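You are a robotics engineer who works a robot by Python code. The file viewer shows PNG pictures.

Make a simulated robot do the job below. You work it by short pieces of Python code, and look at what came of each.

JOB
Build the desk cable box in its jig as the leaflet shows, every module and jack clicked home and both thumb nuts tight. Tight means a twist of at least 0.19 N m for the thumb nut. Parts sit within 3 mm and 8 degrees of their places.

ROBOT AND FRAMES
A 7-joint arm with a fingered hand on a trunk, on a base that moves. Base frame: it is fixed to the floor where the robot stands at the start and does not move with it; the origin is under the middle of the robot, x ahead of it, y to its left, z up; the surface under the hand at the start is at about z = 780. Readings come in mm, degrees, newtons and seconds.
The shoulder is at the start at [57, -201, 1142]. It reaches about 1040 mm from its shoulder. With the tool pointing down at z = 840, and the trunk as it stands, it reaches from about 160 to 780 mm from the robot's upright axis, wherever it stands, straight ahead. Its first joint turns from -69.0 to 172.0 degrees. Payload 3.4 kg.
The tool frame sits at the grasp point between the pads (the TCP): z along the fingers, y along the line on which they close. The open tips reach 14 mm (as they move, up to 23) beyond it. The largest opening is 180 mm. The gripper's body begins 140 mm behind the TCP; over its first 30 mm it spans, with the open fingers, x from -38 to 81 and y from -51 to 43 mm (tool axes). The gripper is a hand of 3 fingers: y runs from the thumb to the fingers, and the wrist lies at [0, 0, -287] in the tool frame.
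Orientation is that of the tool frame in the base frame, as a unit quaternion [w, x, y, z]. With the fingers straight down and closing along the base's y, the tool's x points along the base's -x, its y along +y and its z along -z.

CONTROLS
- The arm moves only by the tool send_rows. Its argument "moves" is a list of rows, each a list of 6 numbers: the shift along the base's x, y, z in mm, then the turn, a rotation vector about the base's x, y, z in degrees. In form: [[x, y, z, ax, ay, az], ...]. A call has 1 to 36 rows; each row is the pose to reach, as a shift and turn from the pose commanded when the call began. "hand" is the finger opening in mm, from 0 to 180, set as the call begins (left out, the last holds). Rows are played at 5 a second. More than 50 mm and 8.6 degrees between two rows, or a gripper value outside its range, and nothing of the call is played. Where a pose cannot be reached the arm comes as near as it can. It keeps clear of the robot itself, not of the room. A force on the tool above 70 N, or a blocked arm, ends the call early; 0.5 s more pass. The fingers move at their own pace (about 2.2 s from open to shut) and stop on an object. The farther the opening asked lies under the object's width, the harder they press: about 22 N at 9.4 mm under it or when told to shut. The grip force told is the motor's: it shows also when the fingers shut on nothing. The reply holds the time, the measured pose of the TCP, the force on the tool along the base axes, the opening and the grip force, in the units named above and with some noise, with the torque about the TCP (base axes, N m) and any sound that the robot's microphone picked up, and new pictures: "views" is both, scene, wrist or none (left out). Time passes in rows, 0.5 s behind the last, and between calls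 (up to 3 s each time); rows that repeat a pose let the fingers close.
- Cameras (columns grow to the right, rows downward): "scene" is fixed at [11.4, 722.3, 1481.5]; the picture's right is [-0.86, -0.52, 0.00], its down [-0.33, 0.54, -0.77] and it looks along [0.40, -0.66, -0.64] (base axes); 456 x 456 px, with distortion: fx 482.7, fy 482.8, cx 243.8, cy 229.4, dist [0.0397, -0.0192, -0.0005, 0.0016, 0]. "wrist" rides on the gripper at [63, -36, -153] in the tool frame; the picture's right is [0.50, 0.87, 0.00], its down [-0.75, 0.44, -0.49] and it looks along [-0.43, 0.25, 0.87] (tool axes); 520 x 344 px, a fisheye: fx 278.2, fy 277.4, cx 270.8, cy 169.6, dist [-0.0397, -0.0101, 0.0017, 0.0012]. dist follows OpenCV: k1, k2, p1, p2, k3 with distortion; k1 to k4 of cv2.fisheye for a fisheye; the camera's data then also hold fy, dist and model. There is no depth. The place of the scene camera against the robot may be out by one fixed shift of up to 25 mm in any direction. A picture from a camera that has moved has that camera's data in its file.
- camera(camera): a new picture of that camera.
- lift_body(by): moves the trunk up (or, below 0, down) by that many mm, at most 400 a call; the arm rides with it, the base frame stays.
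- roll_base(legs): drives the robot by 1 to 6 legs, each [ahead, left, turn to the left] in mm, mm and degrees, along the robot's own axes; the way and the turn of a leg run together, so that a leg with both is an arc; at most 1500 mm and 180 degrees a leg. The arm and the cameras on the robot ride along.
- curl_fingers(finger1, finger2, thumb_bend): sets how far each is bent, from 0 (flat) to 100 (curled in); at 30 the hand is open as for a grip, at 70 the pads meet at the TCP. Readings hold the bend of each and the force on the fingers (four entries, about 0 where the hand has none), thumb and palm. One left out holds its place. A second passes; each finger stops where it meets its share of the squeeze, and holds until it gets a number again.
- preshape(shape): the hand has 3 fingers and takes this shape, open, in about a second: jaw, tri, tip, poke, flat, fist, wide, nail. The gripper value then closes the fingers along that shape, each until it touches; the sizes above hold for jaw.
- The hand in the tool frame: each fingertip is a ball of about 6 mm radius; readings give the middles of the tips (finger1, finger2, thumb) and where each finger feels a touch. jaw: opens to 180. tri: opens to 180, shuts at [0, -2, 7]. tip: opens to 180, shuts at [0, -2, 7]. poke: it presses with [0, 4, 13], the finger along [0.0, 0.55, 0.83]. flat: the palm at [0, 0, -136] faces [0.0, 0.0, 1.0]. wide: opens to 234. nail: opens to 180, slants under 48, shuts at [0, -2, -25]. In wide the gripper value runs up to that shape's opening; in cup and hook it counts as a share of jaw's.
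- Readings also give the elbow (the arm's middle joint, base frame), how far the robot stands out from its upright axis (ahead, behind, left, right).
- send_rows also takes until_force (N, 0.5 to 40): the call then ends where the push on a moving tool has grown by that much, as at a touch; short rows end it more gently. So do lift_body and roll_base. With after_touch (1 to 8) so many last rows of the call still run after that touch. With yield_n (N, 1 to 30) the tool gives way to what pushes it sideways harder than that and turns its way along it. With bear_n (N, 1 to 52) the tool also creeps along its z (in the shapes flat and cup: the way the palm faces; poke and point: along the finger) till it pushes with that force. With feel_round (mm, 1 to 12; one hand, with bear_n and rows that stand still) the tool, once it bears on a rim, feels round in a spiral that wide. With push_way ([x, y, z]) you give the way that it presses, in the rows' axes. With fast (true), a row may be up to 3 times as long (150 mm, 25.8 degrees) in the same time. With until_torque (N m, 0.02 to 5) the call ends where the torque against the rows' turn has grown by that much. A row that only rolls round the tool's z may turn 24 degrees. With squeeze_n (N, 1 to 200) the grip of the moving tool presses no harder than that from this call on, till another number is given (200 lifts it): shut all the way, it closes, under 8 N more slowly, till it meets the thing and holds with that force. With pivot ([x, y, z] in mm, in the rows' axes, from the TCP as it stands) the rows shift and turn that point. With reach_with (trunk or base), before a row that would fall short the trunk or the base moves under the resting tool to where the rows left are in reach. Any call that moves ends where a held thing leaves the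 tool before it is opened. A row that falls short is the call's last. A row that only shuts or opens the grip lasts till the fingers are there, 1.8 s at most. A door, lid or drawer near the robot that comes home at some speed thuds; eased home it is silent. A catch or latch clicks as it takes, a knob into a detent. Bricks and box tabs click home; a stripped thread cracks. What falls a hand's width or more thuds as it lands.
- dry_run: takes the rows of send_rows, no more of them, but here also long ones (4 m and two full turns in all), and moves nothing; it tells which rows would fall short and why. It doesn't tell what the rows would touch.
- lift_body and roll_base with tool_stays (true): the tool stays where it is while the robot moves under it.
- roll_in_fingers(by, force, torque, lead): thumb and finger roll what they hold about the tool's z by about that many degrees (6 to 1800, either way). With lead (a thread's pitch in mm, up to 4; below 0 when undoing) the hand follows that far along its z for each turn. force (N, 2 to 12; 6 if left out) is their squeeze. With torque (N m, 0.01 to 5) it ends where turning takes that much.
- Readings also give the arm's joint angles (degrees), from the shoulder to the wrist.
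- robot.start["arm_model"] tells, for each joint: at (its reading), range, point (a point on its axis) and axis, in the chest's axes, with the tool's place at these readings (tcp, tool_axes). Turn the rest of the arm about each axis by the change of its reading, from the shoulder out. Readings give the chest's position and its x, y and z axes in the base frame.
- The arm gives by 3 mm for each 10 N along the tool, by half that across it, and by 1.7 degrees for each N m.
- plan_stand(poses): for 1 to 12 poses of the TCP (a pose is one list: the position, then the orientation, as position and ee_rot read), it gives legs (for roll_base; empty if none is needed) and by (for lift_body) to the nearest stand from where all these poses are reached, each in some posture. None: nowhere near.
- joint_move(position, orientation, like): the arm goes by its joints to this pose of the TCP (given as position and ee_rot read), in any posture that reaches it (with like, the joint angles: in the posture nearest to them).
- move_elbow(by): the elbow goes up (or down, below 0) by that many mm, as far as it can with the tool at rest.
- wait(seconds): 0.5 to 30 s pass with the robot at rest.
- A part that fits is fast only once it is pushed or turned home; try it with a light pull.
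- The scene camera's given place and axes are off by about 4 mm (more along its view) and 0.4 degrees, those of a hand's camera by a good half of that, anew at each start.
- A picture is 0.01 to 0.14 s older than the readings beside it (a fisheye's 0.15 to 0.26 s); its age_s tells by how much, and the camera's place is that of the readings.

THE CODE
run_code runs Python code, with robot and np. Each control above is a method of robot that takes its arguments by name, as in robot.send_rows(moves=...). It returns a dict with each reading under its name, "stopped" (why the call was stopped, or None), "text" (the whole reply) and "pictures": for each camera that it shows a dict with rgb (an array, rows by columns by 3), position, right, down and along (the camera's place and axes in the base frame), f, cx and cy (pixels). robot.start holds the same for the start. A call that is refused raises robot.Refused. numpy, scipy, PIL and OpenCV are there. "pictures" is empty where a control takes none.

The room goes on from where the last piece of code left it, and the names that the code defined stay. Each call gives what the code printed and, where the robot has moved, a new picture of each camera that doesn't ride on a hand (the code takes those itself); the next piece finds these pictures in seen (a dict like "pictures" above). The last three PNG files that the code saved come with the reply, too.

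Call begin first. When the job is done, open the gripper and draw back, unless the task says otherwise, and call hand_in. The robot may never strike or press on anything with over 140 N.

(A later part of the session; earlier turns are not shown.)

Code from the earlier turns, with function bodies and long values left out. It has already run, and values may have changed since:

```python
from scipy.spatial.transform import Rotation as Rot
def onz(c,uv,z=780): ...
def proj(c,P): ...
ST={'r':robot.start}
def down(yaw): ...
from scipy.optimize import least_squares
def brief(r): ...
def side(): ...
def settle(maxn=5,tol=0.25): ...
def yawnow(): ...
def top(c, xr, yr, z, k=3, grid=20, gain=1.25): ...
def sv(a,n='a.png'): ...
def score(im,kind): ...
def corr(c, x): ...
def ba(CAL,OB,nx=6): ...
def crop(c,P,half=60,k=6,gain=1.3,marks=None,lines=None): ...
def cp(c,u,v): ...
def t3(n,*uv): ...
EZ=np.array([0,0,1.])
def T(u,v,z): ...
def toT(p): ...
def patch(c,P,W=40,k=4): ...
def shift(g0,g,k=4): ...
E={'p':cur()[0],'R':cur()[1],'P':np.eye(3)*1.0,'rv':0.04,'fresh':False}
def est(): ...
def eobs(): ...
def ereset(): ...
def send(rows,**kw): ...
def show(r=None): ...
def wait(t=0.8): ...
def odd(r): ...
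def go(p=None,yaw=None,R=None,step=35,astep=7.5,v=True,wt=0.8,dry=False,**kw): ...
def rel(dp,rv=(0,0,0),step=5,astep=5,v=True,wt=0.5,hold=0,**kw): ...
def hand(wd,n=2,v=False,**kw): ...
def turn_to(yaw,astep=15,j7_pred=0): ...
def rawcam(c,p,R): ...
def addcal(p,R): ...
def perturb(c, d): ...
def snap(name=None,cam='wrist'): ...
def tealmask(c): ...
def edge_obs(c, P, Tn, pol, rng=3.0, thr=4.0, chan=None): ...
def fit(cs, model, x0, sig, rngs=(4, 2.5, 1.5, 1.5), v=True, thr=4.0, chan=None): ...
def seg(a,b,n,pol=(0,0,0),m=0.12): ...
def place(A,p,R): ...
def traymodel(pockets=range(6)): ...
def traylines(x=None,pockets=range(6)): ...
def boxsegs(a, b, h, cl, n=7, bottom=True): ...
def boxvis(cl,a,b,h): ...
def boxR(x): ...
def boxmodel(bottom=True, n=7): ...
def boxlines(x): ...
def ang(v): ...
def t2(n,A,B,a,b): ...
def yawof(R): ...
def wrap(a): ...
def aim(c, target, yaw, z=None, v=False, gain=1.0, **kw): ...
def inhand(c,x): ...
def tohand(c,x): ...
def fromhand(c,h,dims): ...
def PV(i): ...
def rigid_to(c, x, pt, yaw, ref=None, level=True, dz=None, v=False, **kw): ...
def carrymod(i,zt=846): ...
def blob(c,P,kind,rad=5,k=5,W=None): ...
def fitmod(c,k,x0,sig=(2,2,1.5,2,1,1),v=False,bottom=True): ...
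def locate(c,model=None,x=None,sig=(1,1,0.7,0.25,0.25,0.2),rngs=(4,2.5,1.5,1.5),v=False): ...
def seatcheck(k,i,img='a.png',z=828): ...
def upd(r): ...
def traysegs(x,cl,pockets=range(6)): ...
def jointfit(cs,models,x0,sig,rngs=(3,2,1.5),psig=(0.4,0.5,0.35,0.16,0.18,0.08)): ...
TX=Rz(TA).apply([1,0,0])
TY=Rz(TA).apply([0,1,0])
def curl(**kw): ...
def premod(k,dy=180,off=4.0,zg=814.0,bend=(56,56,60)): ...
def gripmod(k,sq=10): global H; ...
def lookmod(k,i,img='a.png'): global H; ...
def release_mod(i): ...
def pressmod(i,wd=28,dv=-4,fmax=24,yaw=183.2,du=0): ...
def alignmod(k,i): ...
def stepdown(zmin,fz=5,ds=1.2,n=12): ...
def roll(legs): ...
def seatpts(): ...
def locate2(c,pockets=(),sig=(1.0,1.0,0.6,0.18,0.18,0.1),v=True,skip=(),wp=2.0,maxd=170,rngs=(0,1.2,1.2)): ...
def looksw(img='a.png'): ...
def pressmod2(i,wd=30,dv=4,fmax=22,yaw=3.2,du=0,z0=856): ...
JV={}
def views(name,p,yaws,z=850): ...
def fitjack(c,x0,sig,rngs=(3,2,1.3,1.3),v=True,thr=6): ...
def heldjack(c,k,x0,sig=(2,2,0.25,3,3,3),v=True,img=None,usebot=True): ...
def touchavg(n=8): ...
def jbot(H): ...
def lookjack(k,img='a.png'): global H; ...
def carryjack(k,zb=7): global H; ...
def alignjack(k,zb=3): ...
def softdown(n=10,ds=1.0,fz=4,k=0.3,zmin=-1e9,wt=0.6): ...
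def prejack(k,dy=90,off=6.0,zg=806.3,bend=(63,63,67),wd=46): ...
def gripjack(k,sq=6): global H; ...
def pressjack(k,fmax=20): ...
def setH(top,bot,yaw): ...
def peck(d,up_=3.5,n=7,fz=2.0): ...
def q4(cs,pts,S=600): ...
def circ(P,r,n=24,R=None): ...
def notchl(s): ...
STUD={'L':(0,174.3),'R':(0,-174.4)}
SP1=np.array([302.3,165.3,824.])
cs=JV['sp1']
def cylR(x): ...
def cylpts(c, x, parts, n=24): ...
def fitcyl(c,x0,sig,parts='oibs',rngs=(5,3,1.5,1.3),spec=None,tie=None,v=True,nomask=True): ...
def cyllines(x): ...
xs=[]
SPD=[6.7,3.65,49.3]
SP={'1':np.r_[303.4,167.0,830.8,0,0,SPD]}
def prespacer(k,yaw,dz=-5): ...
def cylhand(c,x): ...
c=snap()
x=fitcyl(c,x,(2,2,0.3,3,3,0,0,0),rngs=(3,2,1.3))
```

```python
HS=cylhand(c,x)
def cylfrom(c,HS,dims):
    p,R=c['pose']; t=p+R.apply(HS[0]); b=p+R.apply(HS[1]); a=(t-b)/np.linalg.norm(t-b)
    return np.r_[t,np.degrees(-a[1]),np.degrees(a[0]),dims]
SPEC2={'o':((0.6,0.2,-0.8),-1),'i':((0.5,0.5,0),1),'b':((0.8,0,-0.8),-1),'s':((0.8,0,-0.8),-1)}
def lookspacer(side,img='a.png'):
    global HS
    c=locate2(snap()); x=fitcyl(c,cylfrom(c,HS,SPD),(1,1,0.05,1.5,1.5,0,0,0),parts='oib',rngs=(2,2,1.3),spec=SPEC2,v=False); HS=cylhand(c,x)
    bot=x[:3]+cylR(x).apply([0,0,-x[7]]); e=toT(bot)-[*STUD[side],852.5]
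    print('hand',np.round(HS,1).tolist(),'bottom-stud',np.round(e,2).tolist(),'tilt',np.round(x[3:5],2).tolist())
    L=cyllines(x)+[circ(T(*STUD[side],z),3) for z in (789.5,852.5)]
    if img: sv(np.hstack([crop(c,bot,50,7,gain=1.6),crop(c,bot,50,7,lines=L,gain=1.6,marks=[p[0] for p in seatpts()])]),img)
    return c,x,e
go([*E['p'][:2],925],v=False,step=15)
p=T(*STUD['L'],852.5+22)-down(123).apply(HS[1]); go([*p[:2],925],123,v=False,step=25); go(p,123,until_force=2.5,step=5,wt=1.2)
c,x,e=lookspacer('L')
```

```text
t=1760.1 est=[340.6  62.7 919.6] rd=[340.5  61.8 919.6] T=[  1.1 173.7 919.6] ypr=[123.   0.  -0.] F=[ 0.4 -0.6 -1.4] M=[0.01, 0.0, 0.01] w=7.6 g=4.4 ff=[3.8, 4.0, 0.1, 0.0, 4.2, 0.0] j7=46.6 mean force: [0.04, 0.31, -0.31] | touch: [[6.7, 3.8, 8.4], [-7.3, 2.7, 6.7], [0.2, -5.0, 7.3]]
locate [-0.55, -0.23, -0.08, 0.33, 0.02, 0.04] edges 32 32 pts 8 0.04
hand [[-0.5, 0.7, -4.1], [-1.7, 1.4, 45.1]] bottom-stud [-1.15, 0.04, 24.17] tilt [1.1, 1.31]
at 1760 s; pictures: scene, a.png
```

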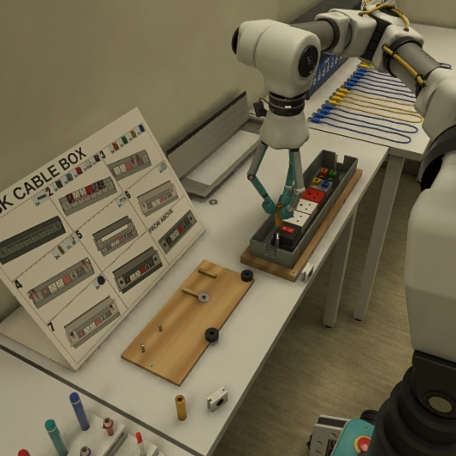

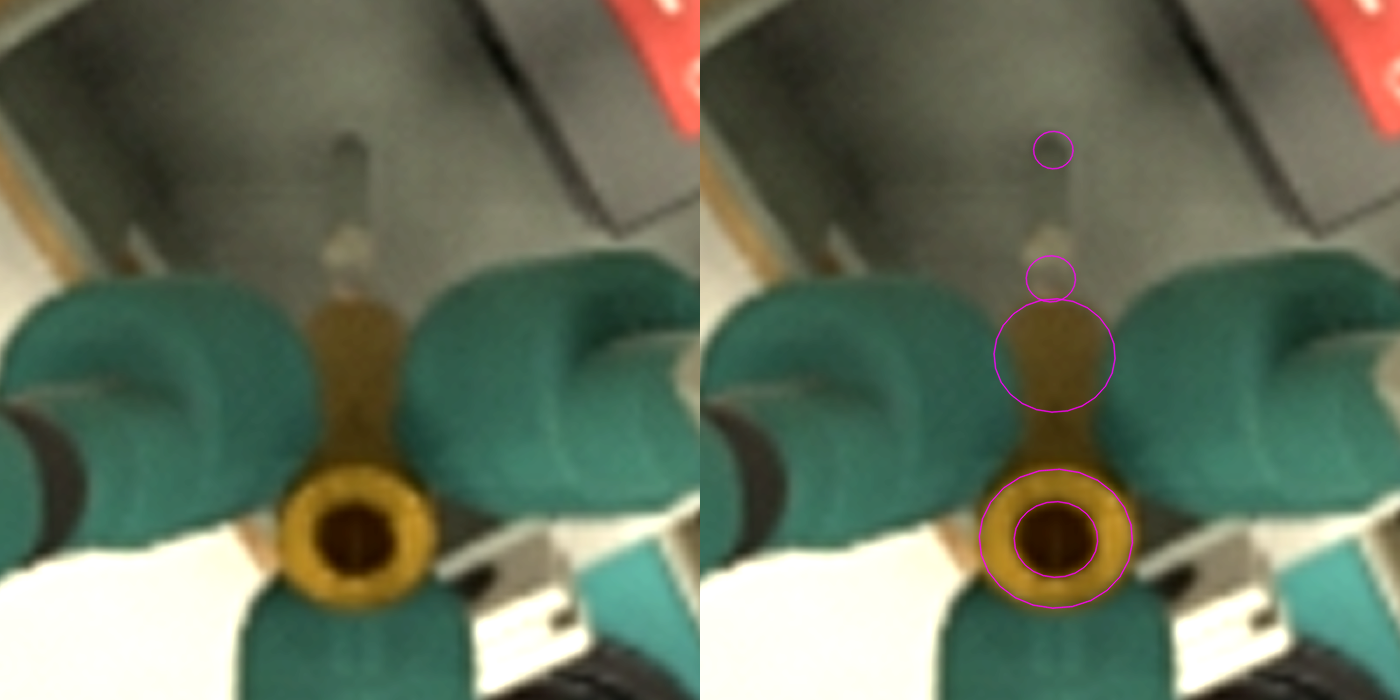

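```python
def alignspacer(side,zb=3):
    for j in range(5):
        c,x,e=lookspacer(side)
        if j and np.hypot(e[0],e[1])<0.45 and abs(e[2]-zb)<2: break
        g=1 if j==0 else 0.7
        rv=np.r_[-x[3:5],0]*(0.7 if np.hypot(*x[3:5])>1.5 else 0); arm=E['R'].apply(HS[1]); sh=Rot.from_rotvec(rv,degrees=True).apply(arm)-arm
        rel(-g*(e[0]*TX+e[1]*TY)+(zb-e[2])*EZ-sh,rv,step=2,until_force=2,wt=1.0,v=False)
    return c,x,e
c,x,e=alignspacer('L',4)
softdown(10,fz=1.2)
c,x,e=lookspacer('L')
```

```text
locate [-0.55, -0.24, -0.04, 0.34, 0.02, 0.04] edges 32 32 pts 8 0.04
hand [[-0.5, 0.7, -4.1], [-1.7, 1.3, 45.1]] bottom-stud [-1.13, 0.09, 24.2] tilt [1.18, 1.31]
locate [-1.93, -0.37, 0.21, 0.05, 0.01, 0.04] edges 31 31 pts 6 0.07
hand [[-0.5, 0.6, -4.1], [-2.0, 1.6, 45.1]] bottom-stud [-0.15, 0.24, 3.32] tilt [0.07, 0.77]
898.5 [340.6, 64.1, 898.2] [ 0.3 -0.5 -0.6] [3.7, 4.4] 4.4
897.6 [341.1, 63.8, 898.0] [-0.1  0.2 -0.8] [3.9, 4.2] 4.3
896.6 [342.1, 63.9, 897.0] [-0.1 -0.1 -0.5] [3.9, 4.2] 4.2
895.6 [341.7, 62.8, 895.7] [ 0.1  0.  -0.7] [3.8, 4.2] 4.4
894.6 [339.9, 63.3, 894.9] [-0.1 -0.3 -0.2] [3.9, 4.3] 4.4
893.7 [341.4, 62.6, 894.5] [ 0.2 -0.  -0.5] [3.8, 4.2] 4.3
892.7 [339.8, 63.0, 892.8] [-0.1  0.5 -0.4] [4.1, 3.8] 4.3
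891.6 [340.5, 62.8, 890.9] [ 0.2 -0.5 -0.5] [3.9, 4.3] 4.1
890.7 [342.0, 62.9, 891.3] [-0.1  0.3 -0.1] [4.0, 4.2] 4.1
889.6 [340.2, 62.1, 889.3] [ 0.  -0.1 -0.2] [3.9, 4.5] 4.9
locate [-0.53, -0.28, -0.07, 0.14, 0.01, 0.03] edges 30 30 pts 7 0.06
hand [[-1.0, 1.8, -4.2], [-2.1, 0.8, 45.1]] bottom-stud [-0.06, 0.34, -7.15] tilt [1.08, -1.45]
at 1775 s; pictures: scene, a.png
```

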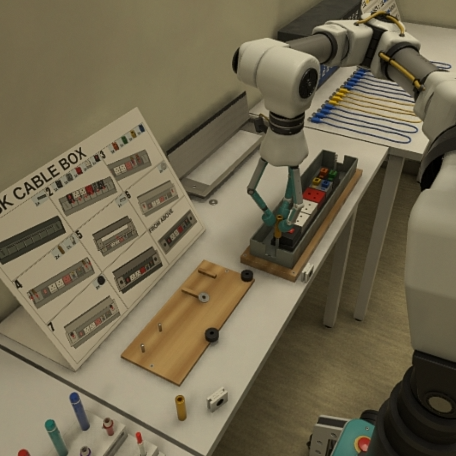

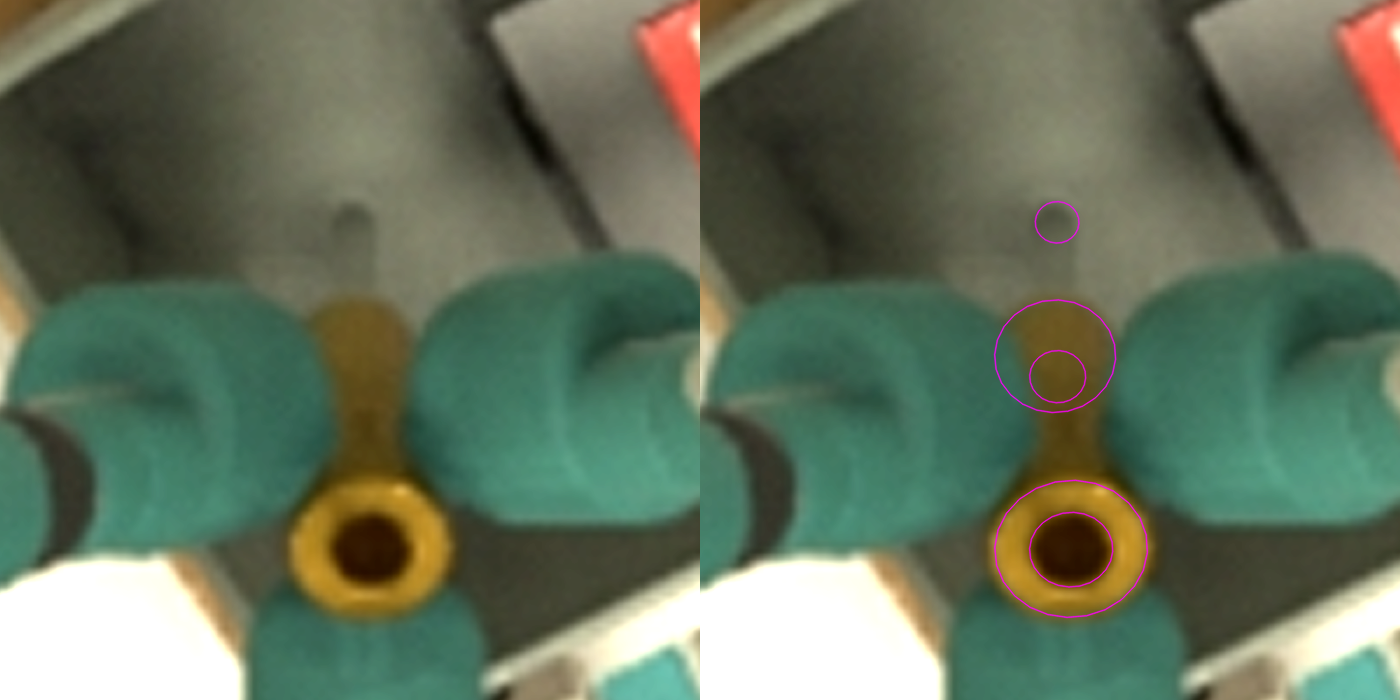

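```python
softdown(16,ds=3,fz=2.5,wt=0.5); c,x,e=lookspacer('L'); softdown(9,ds=1.2,fz=2); show()
```

```text
886.6 [341.1, 64.2, 886.8] [ 0.1  0.3 -0.2] [3.7, 4.0] 4.1
883.6 [340.8, 62.5, 883.0] [-0.2 -0.5 -0.8] [3.7, 4.0] 4.0
880.6 [341.2, 63.0, 880.2] [ 0.1  0.4 -0.2] [3.7, 4.1] 4.0
877.6 [341.5, 63.1, 876.1] [-0.1 -0.1 -0.3] [3.7, 4.0] 4.0
874.5 [341.3, 62.8, 873.3] [ 0.3  0.4 -0.2] [3.9, 4.5] 3.9
871.5 [341.2, 63.7, 870.3] [-0.1 -0.2 -0.6] [3.8, 4.3] 4.2
868.5 [342.1, 63.1, 867.6] [-0.1 -0.2 -0.6] [3.8, 4.4] 4.2
865.4 [341.1, 61.5, 863.6] [ 0.4  0.3 -0.4] [3.8, 4.3] 4.2
862.5 [339.9, 61.2, 864.1] [-0.2 -0.3 -0.5] [4.0, 4.2] 4.0
859.5 [342.3, 63.0, 859.8] [-0.1  0.1 -0.2] [4.0, 4.4] 4.0
856.4 [341.8, 62.2, 855.6] [-0.2  0.4 -0.4] [3.7, 4.8] 4.3
853.4 [339.9, 62.8, 852.6] [0.9 1.2 0.1] [3.4, 4.9] 5.0
850.4 [340.6, 62.0, 850.8] [-0.   0.1 -0.1] [3.4, 4.4] 3.9
847.4 [341.5, 63.3, 847.0] [-0.3  0.8  0.1] [3.4, 4.8] 4.3
844.4 [342.4, 62.9, 844.0] [-0.8  0.4  0.2] [3.1, 4.9] 3.8
841.4 [341.0, 61.6, 841.5] [-0.4  0.1 -0.1] [3.6, 5.0] 4.2
locate [-2.2, 0.43, -0.05, 0.18, -0.0, -0.01] edges 23 23 pts 6 0.05
hand [[-0.5, 1.2, -4.2], [-3.1, 1.5, 45.1]] bottom-stud [0.0, 0.85, -55.19] tilt [1.57, 0.72]
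840.2 [341.9, 62.4, 842.0] [-0.2  0.  -0.2] [3.7, 4.9] 4.1
839.1 [342.7, 63.1, 840.2] [-0.2 -0.  -0.4] [3.8, 5.1] 4.1
837.9 [339.7, 62.8, 837.5] [ 0.2 -0.  -0.6] [3.8, 4.9] 4.2
836.7 [341.4, 63.2, 836.6] [ 0.2  0.3 -0.9] [3.8, 4.8] 4.2
835.5 [341.6, 63.9, 835.4] [-1.1 -0.9 -0. ] [3.9, 5.1] 3.7
834.2 [341.1, 61.5, 833.2] [-0.3  0.  -0.4] [3.6, 5.0] 4.5
833.1 [340.0, 64.9, 834.5] [ 1.1 -1.6  2.1] [6.4, 6.5] 6.4
t=1802.5 est=[340.8  63.3 833.1] rd=[340.   64.9 834.5] T=[  1.4 174.3 833.1] ypr=[123.1   1.4  -0.4] F=[ 0.7 -1.1  2. ] M=[0.0, 0.04, 0.0] w=9.6 g=5.9 ff=[6.4, 6.5, 0.0, 0.1, 6.4, 0.0] j7=47.3 mean force: [1.09, -1.57, 2.11] | touch: [[5.8, 5.0, 7.1], [-7.0, 4.7, 7.2], [-1.0, -4.5, 6.9]]
at 1803 s; pictures: scene, a.png
```

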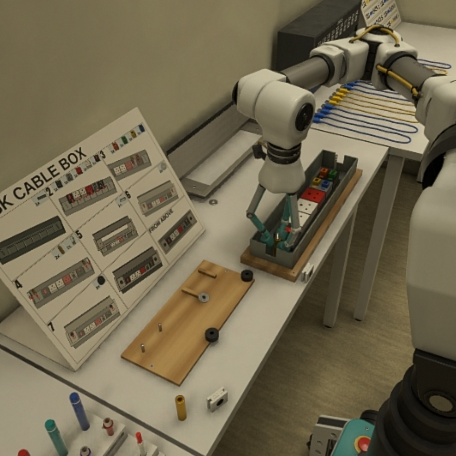

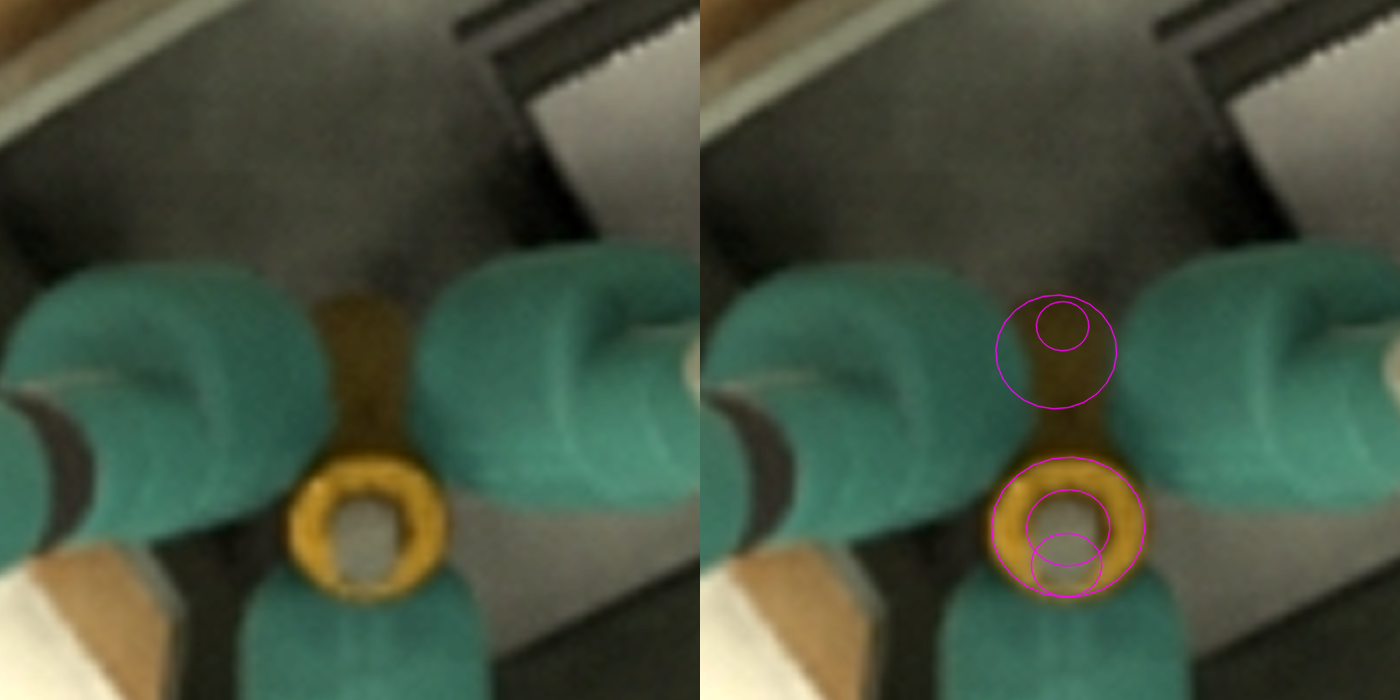

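```python
hand(19,n=3); wait(0.6); show()
rel([0,0,885-E['p'][2]],step=5,until_force=3,v=False); hand(50); go([*E['p'][:2],885],123,v=False,wt=0.8)
c=locate2(snap()); x=fitcyl(c,np.r_[T(*STUD['L'],838.8),0,0,SPD],(1,1,2,0.3,0.3,0,0,0),parts='obs',spec=SPEC2,rngs=(2,2,1.3)); print(toT(x[:3]))
sv(crop(c,x[:3]-[0,0,15],50,8,gain=1.4,lines=cyllines(x)),'b.png')
SP['2']=np.r_[295.5,453,830.8,0,0,SPD]
go([*E['p'][:2],900],v=False); go([295.5,453,900],v=False); turn_to(183); go([295.5,453,865],183,until_force=3,wt=1.2)
c=snap(); sv(crop(c,[285,430,805],80,6,lines=cyllines(SP['2']),gain=1.1),'a.png')
```

```text
t=1804.5 est=[340.8  63.3 833.1] rd=[340.2  63.9 833.4] T=[  1.4 174.3 833.1] ypr=[123.1   1.4  -0.4] F=[ 0.5  0.5 -0.4] M=[0.02, 0.07, -0.01] w=19.0 g=0.0 ff=[0.0, 0.1, 0.1, 0.1, 0.0, 0.1] j7=47.4 mean force: [0.28, -0.2, -0.23]
locate [-0.49, 0.07, -0.02, 0.25, 0.03, 0.01] edges 28 28 pts 7 0.03
cyl [339.62, 64.08, 839.64, 0.14, 0.04, 6.7, 3.65, 49.3] {'o': 21, 'b': 4, 's': 7} res 0.26
[  0.3 175.2 839.6]
t=1821.6 est=[295.5 453.  865.1] rd=[295.7 452.8 865.8] T=[-22.4 565.9 865.1] ypr=[-177.   -0.   -0.] F=[ 0.5 -0.1  0.2] M=[0.03, 0.0, -0.02] w=49.8 g=0.0 ff=[0.1, 0.0, 0.1, 0.0, 0.0, 0.0] j7=8.3 mean force: [-0.05, 0.13, 0.07]
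at 1822 s; pictures: scene, b.png, a.png
```

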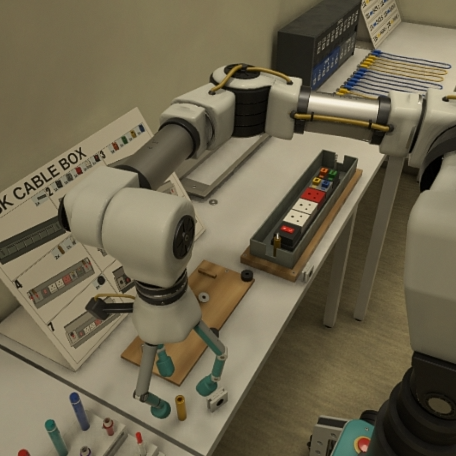

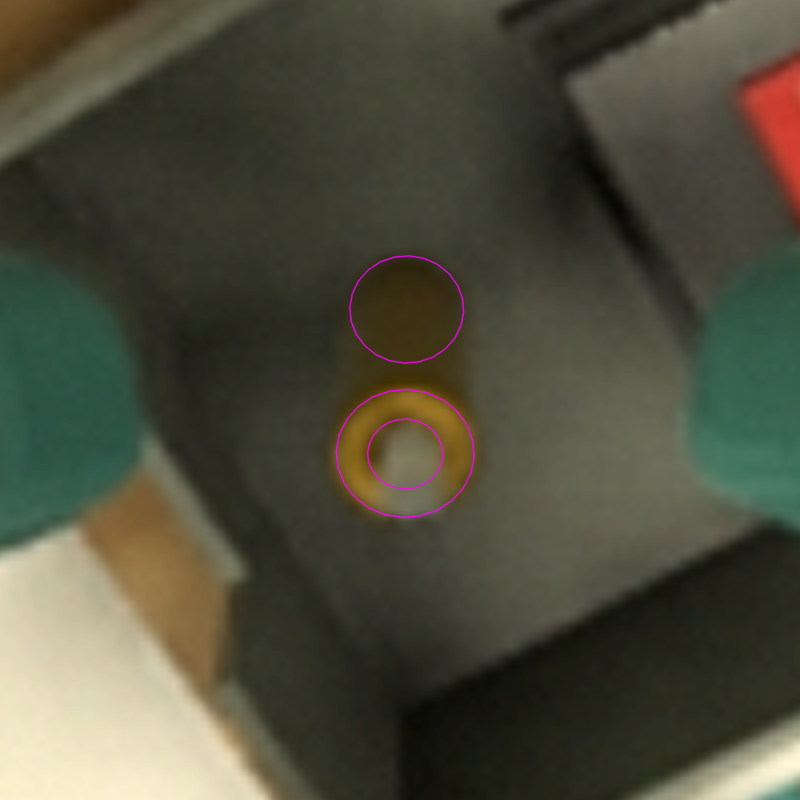

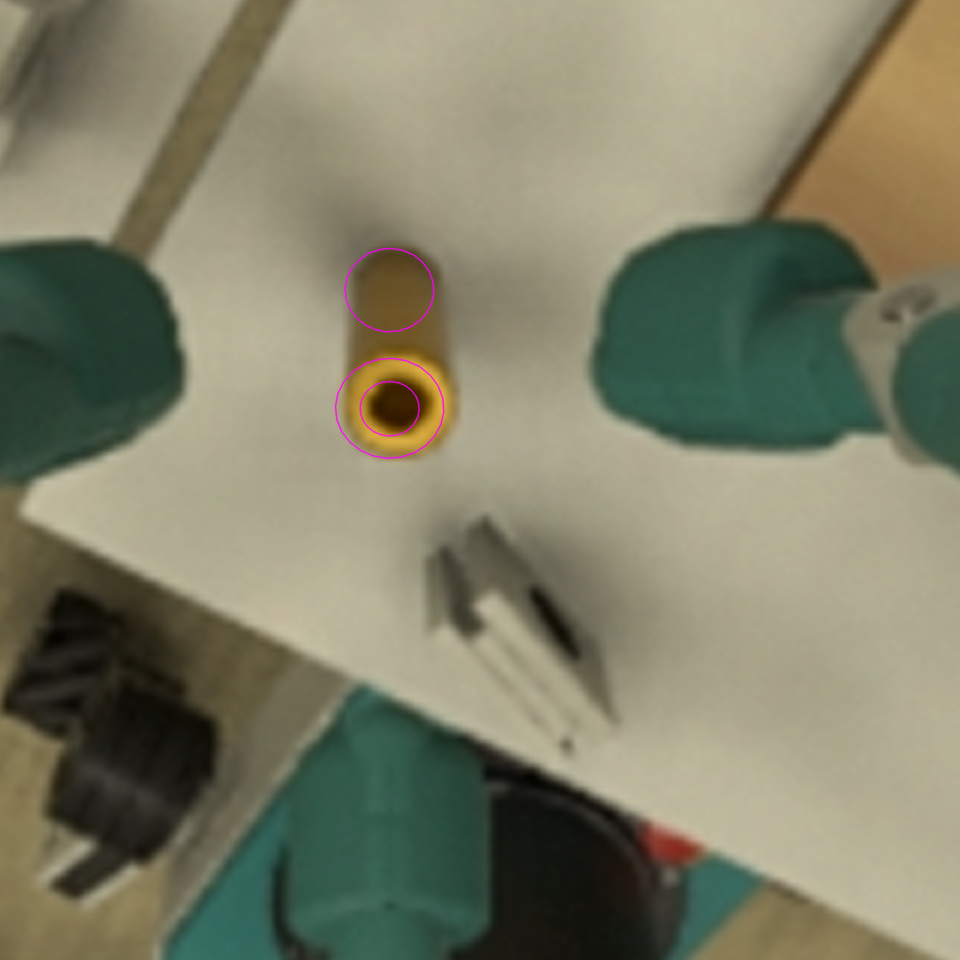

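```python
prespacer('2',183)
hand(0,n=5,squeeze_n=6); wait(0.8); show()
c=snap(); x=fitcyl(c,SP['2'],(2,2,0.05,3,3,0,0,0),rngs=(3,2,1.3)); HS=cylhand(c,x); print(HS)
rel([0,0,20],step=4,wt=1.5)
c=snap(); x=fitcyl(c,cylfrom(c,HS,SPD),(2,2,0.05,3,3,0,0,0),rngs=(3,2,1.3)); HS=cylhand(c,x); print(HS)
sv(np.hstack([crop(c,x[:3]-[0,0,15],45,7),crop(c,x[:3]-[0,0,15],45,7,lines=cyllines(x))]),'b.png')
```

```text
cyl [296.66, 452.4, 830.8, 0.0, 0.0, 6.7, 3.65, 49.3] {'o': 24, 'i': 24, 'b': 11, 's': 14} res 0.16
cyl [296.78, 451.12, 830.8, 0.0, 0.0, 6.7, 3.65, 49.3] {'o': 24, 'i': 24, 'b': 11, 's': 14} res 0.17
off [-1.1 -0.7  3.6]
cyl [297.36, 451.97, 830.8, 0.0, 0.0, 6.7, 3.65, 49.3] {'o': 24, 'i': 24, 'b': 11, 's': 14} res 0.15
off [-0.2  0.3  5.5]
[[14.9, 8.7, 7.4], [-14.6, 9.5, 6.6], [-0.5, -16.5, 8.2]]
cyl [297.36, 452.0, 830.8, 0.0, 0.0, 6.7, 3.65, 49.3] {'o': 24, 'i': 24, 'b': 11, 's': 14} res 0.17
off [-0.2  0.3  5.5]
t=1839.1 est=[296.1 451.3 825.7] rd=[296.6 451.5 824.8] T=[-21.9 564.2 825.7] ypr=[-176.8   -0.1   -0. ] F=[ 0.4 -0.1  0.2] M=[0.02, 0.0, 0.0] w=7.4 g=5.8 ff=[5.4, 6.5, 0.0, 0.0, 5.8, 0.1] j7=8.3 mean force: [-0.38, 0.08, -0.13] | touch: [[4.9, 5.4, 6.8], [-7.0, 5.1, 6.7], [-1.6, -4.0, 7.5]]
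cyl [296.8, 452.34, 830.8, -2.1, -0.33, 6.7, 3.65, 49.3] {'o': 7, 'i': 11, 'b': 9, 's': 0} res 0.33
(array([-0.8, -0.7, -5.6]), array([-0.2,  1.1, 43.6]))
t=1842.2 est=[296.1 451.2 845.7] rd=[296.8 449.7 846.5] T=[-21.8 564.1 845.7] ypr=[-176.8   -0.1   -0. ] F=[-0.2  0.3 -0.1] M=[0.02, 0.02, 0.02] w=7.0 g=5.7 ff=[5.3, 6.2, 0.0, 0.0, 5.4, 0.1] j7=8.3 mean force: [-0.14, 0.06, -0.29] | touch: [[5.5, 4.7, 7.4], [-7.6, 4.0, 6.6], [-0.5, -4.8, 7.8]]
cyl [296.18, 451.58, 850.93, -2.3, -1.26, 6.7, 3.65, 49.3] {'o': 7, 'i': 11, 'b': 10, 's': 0} res 0.31
(array([-1.7, -0.4, -5.6]), array([-0.4,  1.6, 43.6]))
at 1842 s; pictures: scene, a.png, b.png
```

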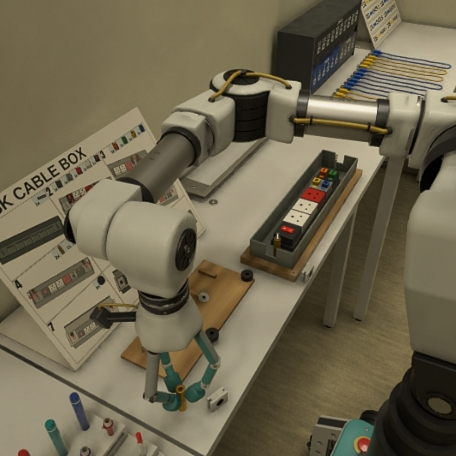

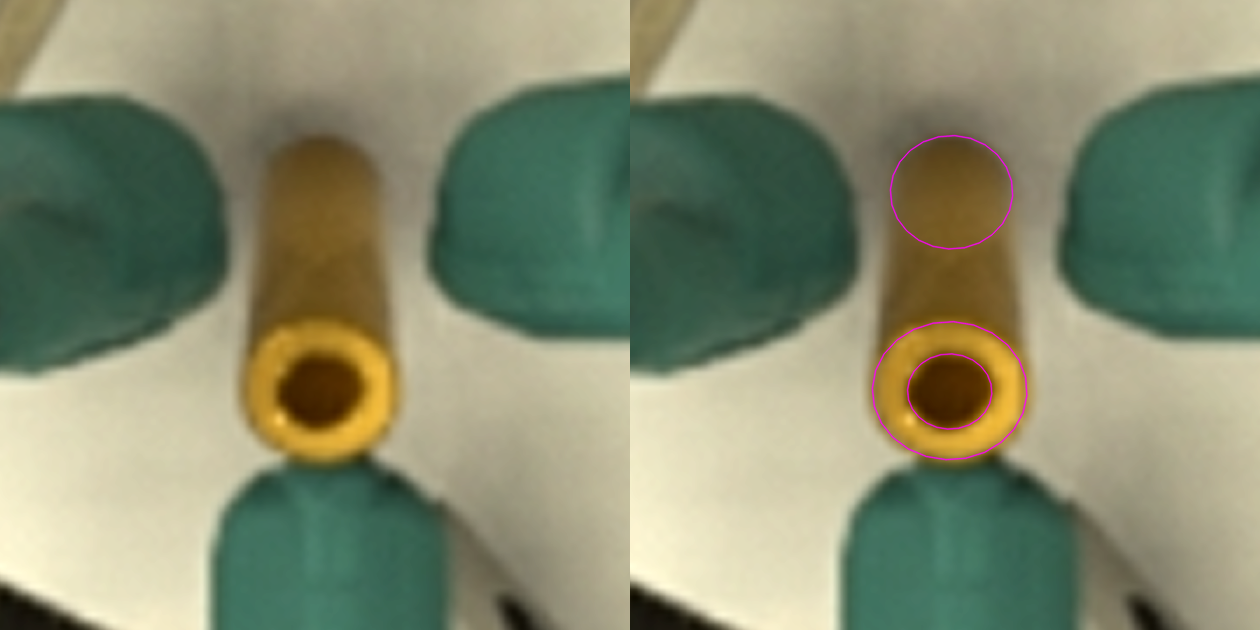

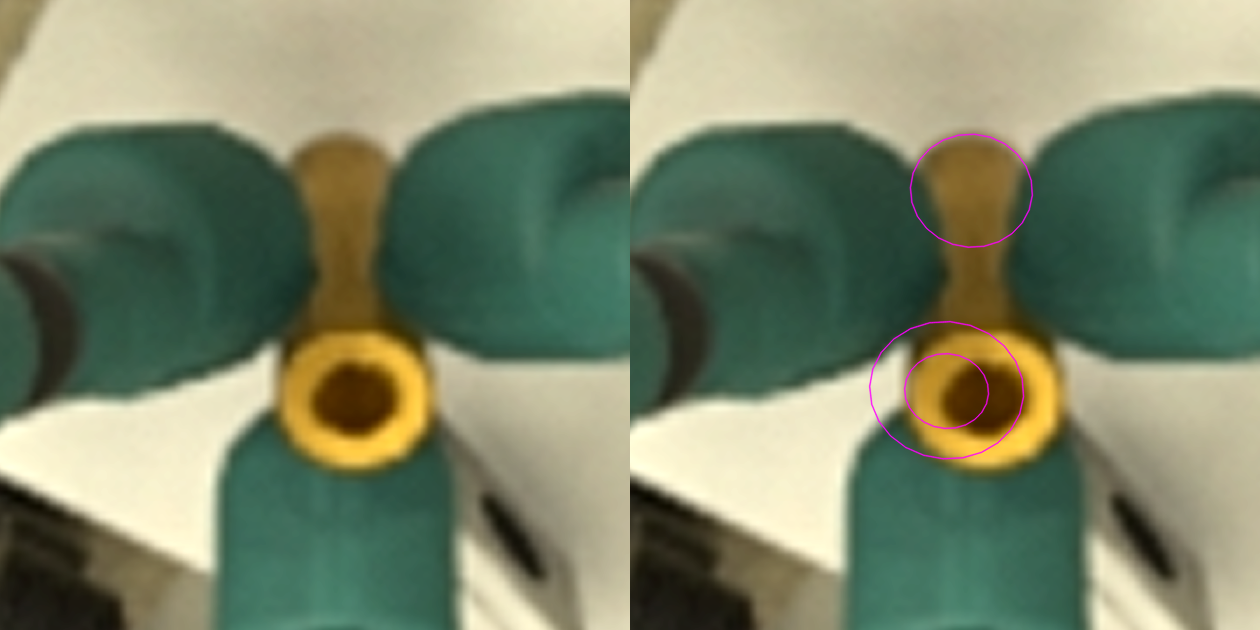

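```python
x0=x.copy(); x0[:3]=onz(*cp(c,357,398),z=x[2]); x0[3:5]=0
x=fitcyl(c,x0,(2,2,0.05,3,3,0,0,0),rngs=(4,3,2,1.3)); HS=cylhand(c,x); print(HS)
def lookspacer(side,img='a.png'):
    global HS
    c=locate2(snap()); x=fitcyl(c,cylfrom(c,HS,SPD),(1.5,1.5,0.05,1.5,1.5,0,0,0),parts='oib',rngs=(5,3,2,1.3),spec=SPEC2,v=False); HS=cylhand(c,x)
    bot=x[:3]+cylR(x).apply([0,0,-x[7]]); e=toT(bot)-[*STUD[side],852.5]
    print('hand',np.round(HS,1).tolist(),'bottom-stud',np.round(e,2).tolist(),'tilt',np.round(x[3:5],2).tolist())
    L=cyllines(x)+[circ(T(*STUD[side],z),3) for z in (789.5,852.5)]
    if img: sv(np.hstack([crop(c,bot,50,7,gain=1.6),crop(c,bot,50,7,lines=L,gain=1.6,marks=[p[0] for p in seatpts()])]),img)
    return c,x,e
go([*E['p'][:2],930],v=False,step=15)
p=T(*STUD['R'],852.5+22)-down(183).apply(HS[1]); go([*p[:2],930],183,v=False,step=25); go(p,183,until_force=2.5,step=5,wt=1.2)
c,x,e=lookspacer('R')
```

```text
cyl [297.26, 448.29, 850.93, 1.62, 0.05, 6.7, 3.65, 49.3] {'o': 24, 'i': 24, 'b': 10, 's': 0} res 0.14
(array([-0.8,  2.9, -5.6]), array([-0.4,  1.5, 43.6]))
t=1855.1 est=[ 359.2 -283.4  918. ] rd=[ 360.1 -283.3  917.5] T=[   0.7 -172.9  918. ] ypr=[-177.   -0.    0.] F=[ 0.5  0.4 -0.3] M=[0.0, 0.01, 0.02] w=7.7 g=6.5 ff=[5.1, 6.5, 0.0, 0.1, 4.9, 0.0] j7=-77.9 mean force: [-0.26, 0.25, -0.17] | touch: [[4.9, 5.5, 6.8], [-7.1, 3.4, 7.7], [-0.4, -3.7, 6.7]]
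locate [0.69, -0.45, -0.07, -0.02, -0.05, 0.06] edges 39 37 pts 12 0.08
hand [[-0.8, 2.9, -5.6], [-0.6, 2.7, 43.7]] bottom-stud [-0.2, -2.37, 22.28] tilt [-0.11, -0.11]
at 1855 s; pictures: scene, a.png
```

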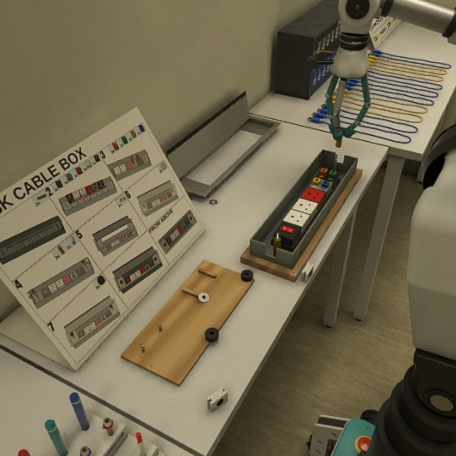

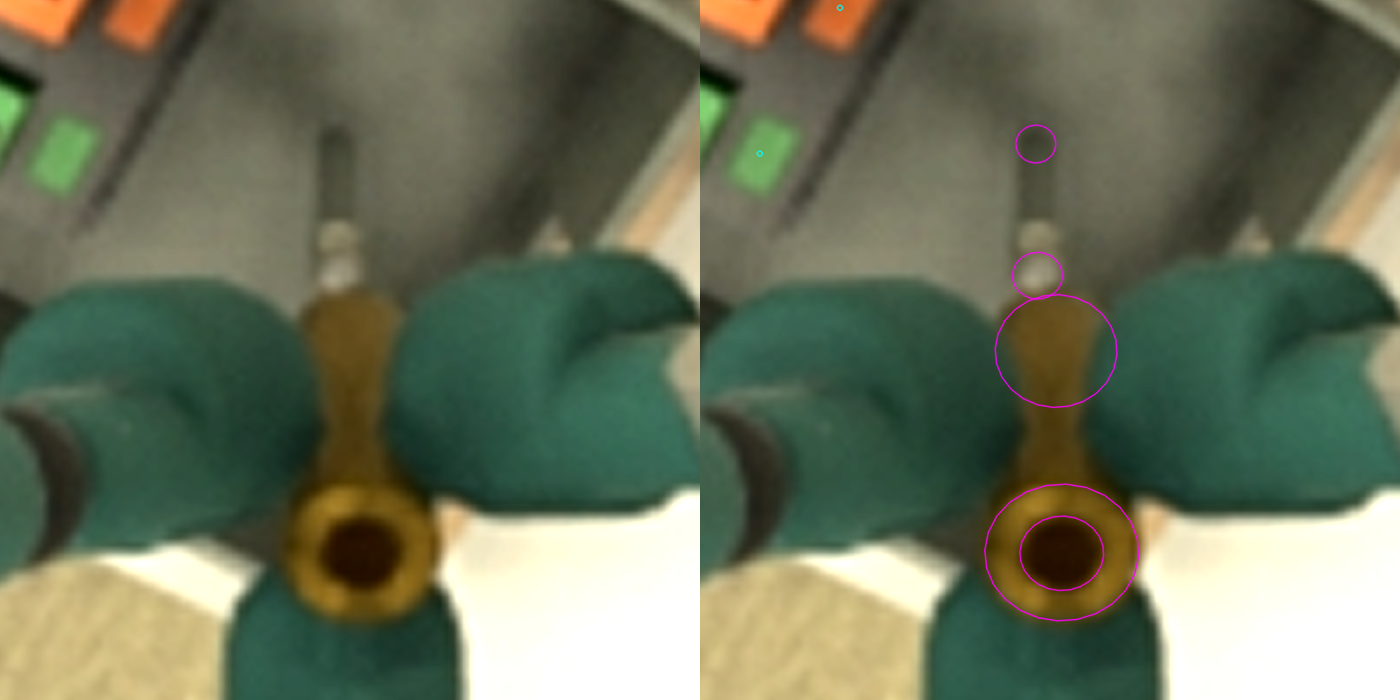

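```python
c,x,e=alignspacer('R',4)
softdown(11,fz=1.2)
c,x,e=lookspacer('R')
```

```text
locate [0.69, -0.46, -0.07, -0.02, -0.05, 0.06] edges 39 37 pts 12 0.09
hand [[-0.8, 2.8, -5.6], [-0.7, 2.1, 43.7]] bottom-stud [-0.29, -1.8, 22.27] tilt [0.51, 0.02]
locate [-0.27, 0.55, -0.68, -0.04, 0.0, 0.1] edges 32 32 pts 10 0.09
hand [[-0.8, 2.8, -5.6], [-0.6, 2.4, 43.7]] bottom-stud [0.42, -1.45, 3.2] tilt [0.18, -0.21]
locate [-0.85, -0.99, -0.22, -0.05, 0.03, 0.09] edges 32 32 pts 12 0.08
hand [[-1.1, 2.5, -5.6], [-0.6, 2.5, 43.6]] bottom-stud [-0.02, -0.2, 3.55] tilt [-0.4, -0.65]
898.8 [358.3, -282.2, 898.1] [ 0.1 -0.5 -0.4] [5.2, 6.3] 5.2
897.6 [359.9, -280.8, 896.5] [ 0.   0.4 -0.5] [4.8, 6.4] 5.3
896.4 [358.5, -280.8, 894.7] [ 0.2  0.2 -0.1] [4.8, 6.4] 5.2
895.4 [359.1, -280.9, 894.9] [0.5 0.4 0. ] [4.8, 6.4] 5.1
894.3 [359.9, -282.3, 893.9] [-0.1 -0.3 -0.2] [4.9, 6.5] 5.2
893.3 [358.2, -282.2, 893.1] [-0.3 -0.1 -0.7] [4.7, 6.5] 5.1
892.3 [358.8, -282.2, 891.5] [-0.1 -0.2 -0.6] [4.8, 6.4] 5.1
891.3 [359.4, -282.2, 891.3] [-0.2  0.1 -0.5] [4.7, 6.3] 5.1
890.3 [359.8, -283.0, 890.5] [ 0.1  0.2 -0.3] [4.6, 6.5] 5.3
889.4 [359.9, -281.8, 890.8] [-0.3 -0.1 -0.7] [4.8, 6.5] 5.1
888.4 [360.5, -282.4, 888.9] [-0.1 -0.3 -0.7] [5.4, 6.4] 4.5
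locate [-1.19, -0.82, 0.33, -0.04, 0.02, 0.04] edges 32 31 pts 11 0.07
hand [[-0.6, 2.7, -5.6], [-1.3, 2.9, 43.6]] bottom-stud [0.5, -0.27, -6.6] tilt [-0.54, 0.78]
at 1873 s; pictures: scene, a.png
```

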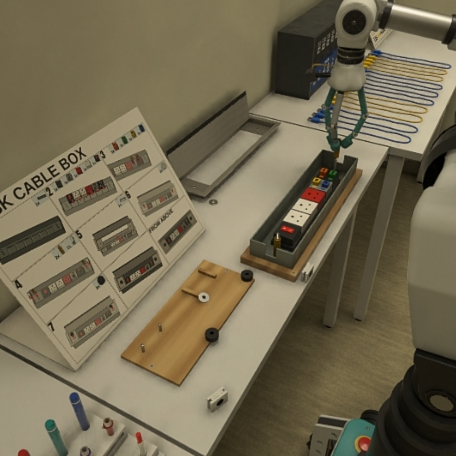

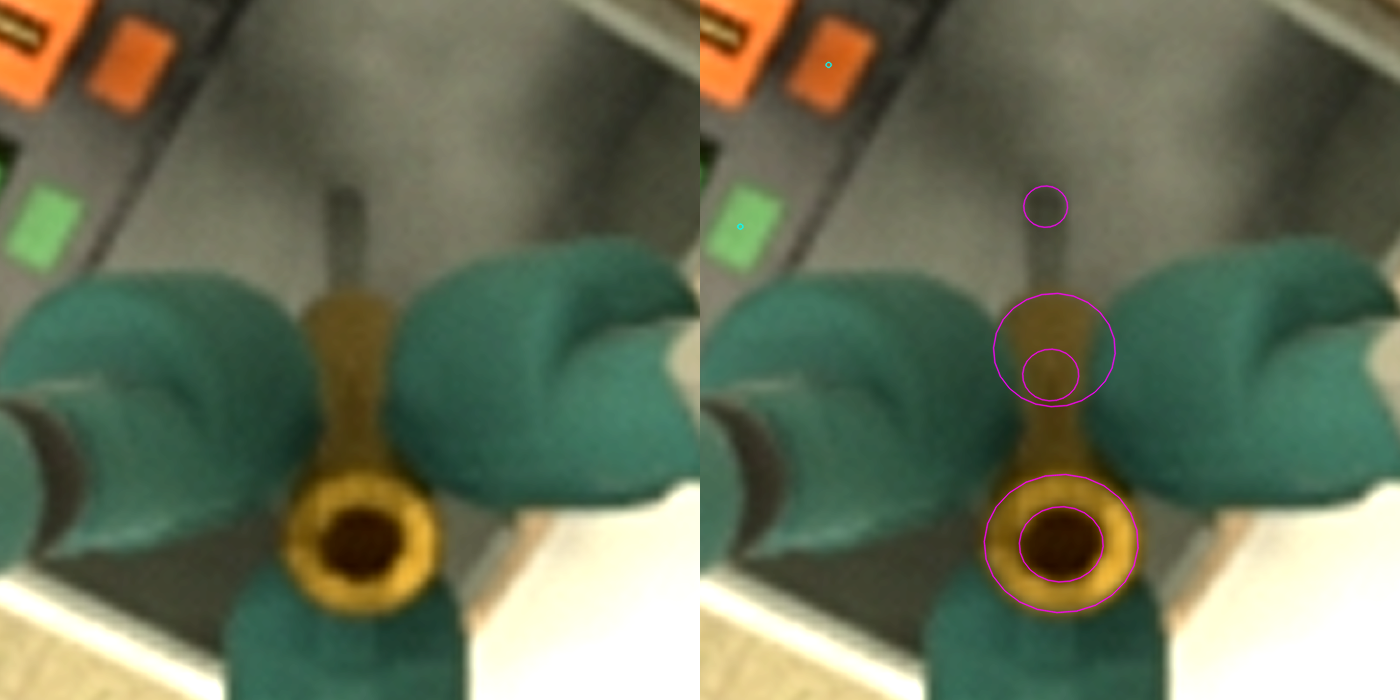

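```python
softdown(17,ds=3,fz=2.5,wt=0.5); softdown(8,ds=1.2,fz=1.8); show()
if E['p'][2]<836:
    hand(21,n=3); wait(0.6); show()
    rel([0,0,885-E['p'][2]],step=5,until_force=3,v=False); hand(50); go([*E['p'][:2],885],183,v=False,wt=0.8)
    c=locate2(snap()); x=fitcyl(c,np.r_[T(*STUD['R'],838.8),0,0,SPD],(1,1,2,0.3,0.3,0,0,0),parts='obs',spec=SPEC2,rngs=(2,2,1.3)); print(toT(x[:3]))
    sv(crop(c,x[:3]-[0,0,15],50,8,gain=1.4,lines=cyllines(x)),'b.png')
```

```text
885.4 [359.8, -282.1, 886.2] [-0.2 -0.2 -0.2] [5.0, 6.6] 5.3
882.5 [359.8, -280.3, 882.5] [ 0.2 -0.1 -0.1] [5.0, 6.7] 5.2
879.4 [358.2, -280.7, 879.1] [-0.2  0.1 -0.5] [5.6, 7.0] 5.0
876.4 [358.9, -280.9, 876.2] [ 0.1  0.  -0.8] [5.5, 6.8] 5.0
873.5 [358.2, -282.6, 874.1] [ 0.1 -0.  -0.6] [4.8, 6.9] 5.5
870.5 [358.1, -281.1, 871.0] [-0.6  0.1 -0.5] [4.8, 6.8] 5.4
867.5 [359.7, -282.3, 867.3] [-0.6 -0.2 -0.7] [4.6, 7.1] 5.6
864.4 [359.8, -282.2, 863.6] [-0.9 -0.4 -0.5] [4.8, 7.4] 5.1
861.4 [360.1, -280.7, 861.4] [-0.3 -0.5 -0.4] [5.2, 7.0] 5.1
858.4 [359.7, -281.6, 858.4] [-0.1 -0.  -0.4] [5.2, 7.2] 5.1
855.5 [359.4, -281.6, 856.1] [ 0.2 -0.7 -0.3] [5.1, 7.5] 5.0
852.4 [359.7, -281.5, 852.1] [-0.7 -0.4 -0.1] [5.1, 7.7] 5.1
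849.4 [360.1, -279.7, 848.0] [-0.2 -1.8  0.2] [5.0, 7.3] 4.6
846.4 [358.9, -281.3, 846.2] [-0.3 -0.1 -0.5] [4.8, 7.0] 5.3
843.4 [358.0, -281.1, 844.5] [2.  0.1 0. ] [5.6, 6.5] 5.5
840.4 [358.7, -281.6, 840.4] [-0.4  0.2 -0. ] [5.0, 6.9] 5.5
837.4 [358.4, -282.3, 837.5] [ 0.1  0.  -0.5] [5.3, 6.8] 5.3
836.2 [358.4, -280.4, 836.8] [ 0.1 -0.2 -0.3] [5.3, 6.8] 5.0
835.1 [359.9, -281.9, 836.0] [ 0.3 -0.2 -0.7] [5.1, 7.3] 5.3
833.9 [360.0, -282.0, 835.5] [-0.7  0.5 -0.1] [5.1, 7.3] 5.1
832.7 [358.7, -282.4, 834.1] [-1.   0.5 -0.3] [5.0, 7.3] 5.3
831.6 [359.9, -282.1, 832.1] [ 0.  -0.1  2.6] [5.5, 7.3] 5.6
t=1898.7 est=[ 358.7 -282.1  831.6] rd=[ 359.9 -282.1  832.1] T=[   0.3 -171.6  831.6] ypr=[-176.9   -0.     0.3] F=[-0.3  0.9  3.3] M=[-0.01, 0.0, 0.02] w=8.4 g=6.2 ff=[5.5, 7.3, 0.0, 0.0, 5.6, 0.1] j7=-78.0 mean force: [0.0, -0.07, 2.57] | touch: [[4.4, 4.8, 6.6], [-7.3, 4.0, 7.1], [-0.6, -5.2, 7.6]]
t=1900.9 est=[ 358.7 -282.1  831.6] rd=[ 359.2 -283.4  831.4] T=[   0.3 -171.6  831.6] ypr=[-176.9   -0.     0.3] F=[ 0.  -1.  -0.5] M=[0.03, 0.0, 0.02] w=21.3 g=0.0 ff=[0.0, 0.0, 0.1, 0.1, 0.0, 0.0] j7=-78.0 mean force: [-0.05, -0.07, -0.19]
locate [-0.82, -0.64, 0.34, -0.14, 0.05, 0.11] edges 33 33 pts 10 0.08
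cyl [358.91, -285.55, 838.81, -0.12, 0.0, 6.7, 3.65, 49.3] {'o': 22, 'b': 5, 's': 9} res 0.22
[   0.2 -175.   838.8]
at 1906 s; pictures: scene, b.png
```

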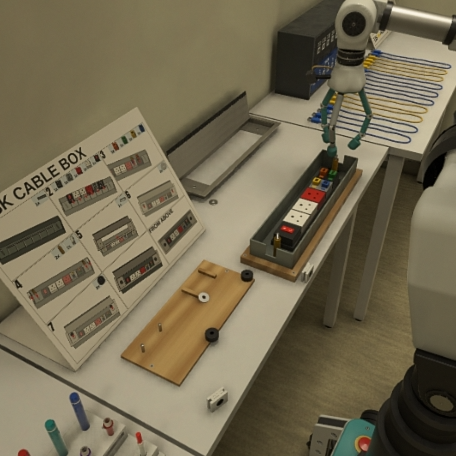

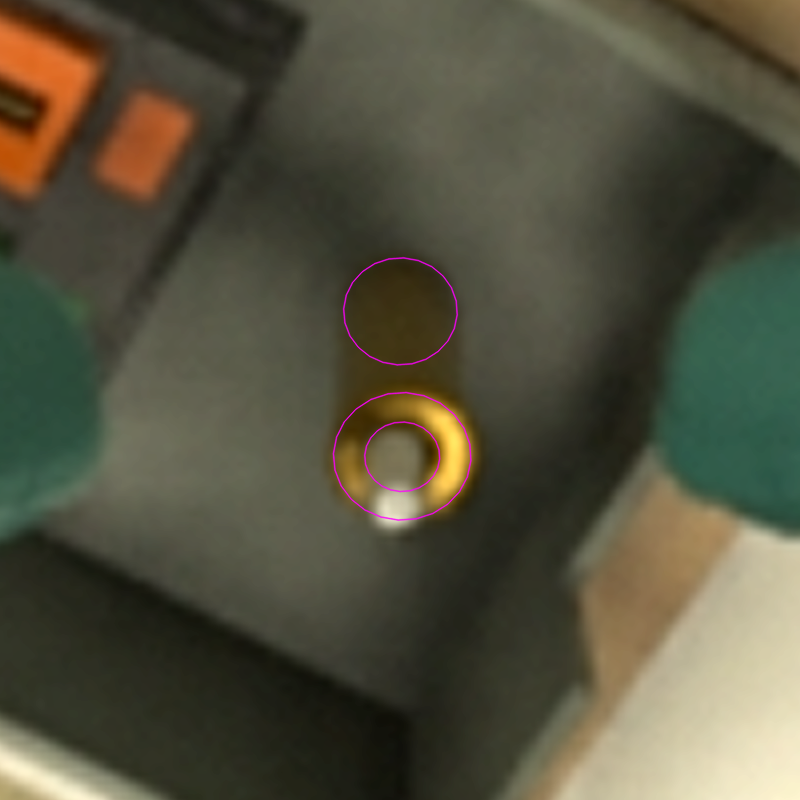

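```python
hand(80)
go([*E['p'][:2],905],v=False); go([300,150,905],v=False); go([260.6,406.6,900],v=False)
G2=np.array([260.6,406.6,809.])
views('g2',G2,(183,253,313,113,43),z=845)
cs=JV['g2']
ims=[crop(c,G2-[0,0,12],34,7,gain=1.1) for c in cs]
sv(np.vstack([np.hstack(ims[:3]),np.hstack(ims[3:]+[ims[0]*0])]),'a.png')
show()
```

```text
t=1943.3 est=[260.6 406.8 890.1] rd=[261.  408.3 891. ] T=[-59.7 521.7 890.1] ypr=[43.  0. -0.] F=[ 0.  -0.1 -0.5] M=[-0.03, 0.01, 0.0] w=79.2 g=0.1 ff=[0.0, 0.1, 0.0, 0.2, 0.1, 0.0] j7=155.8 mean force: [0.06, -0.18, -0.27]
at 1943 s; pictures: scene, a.png
```

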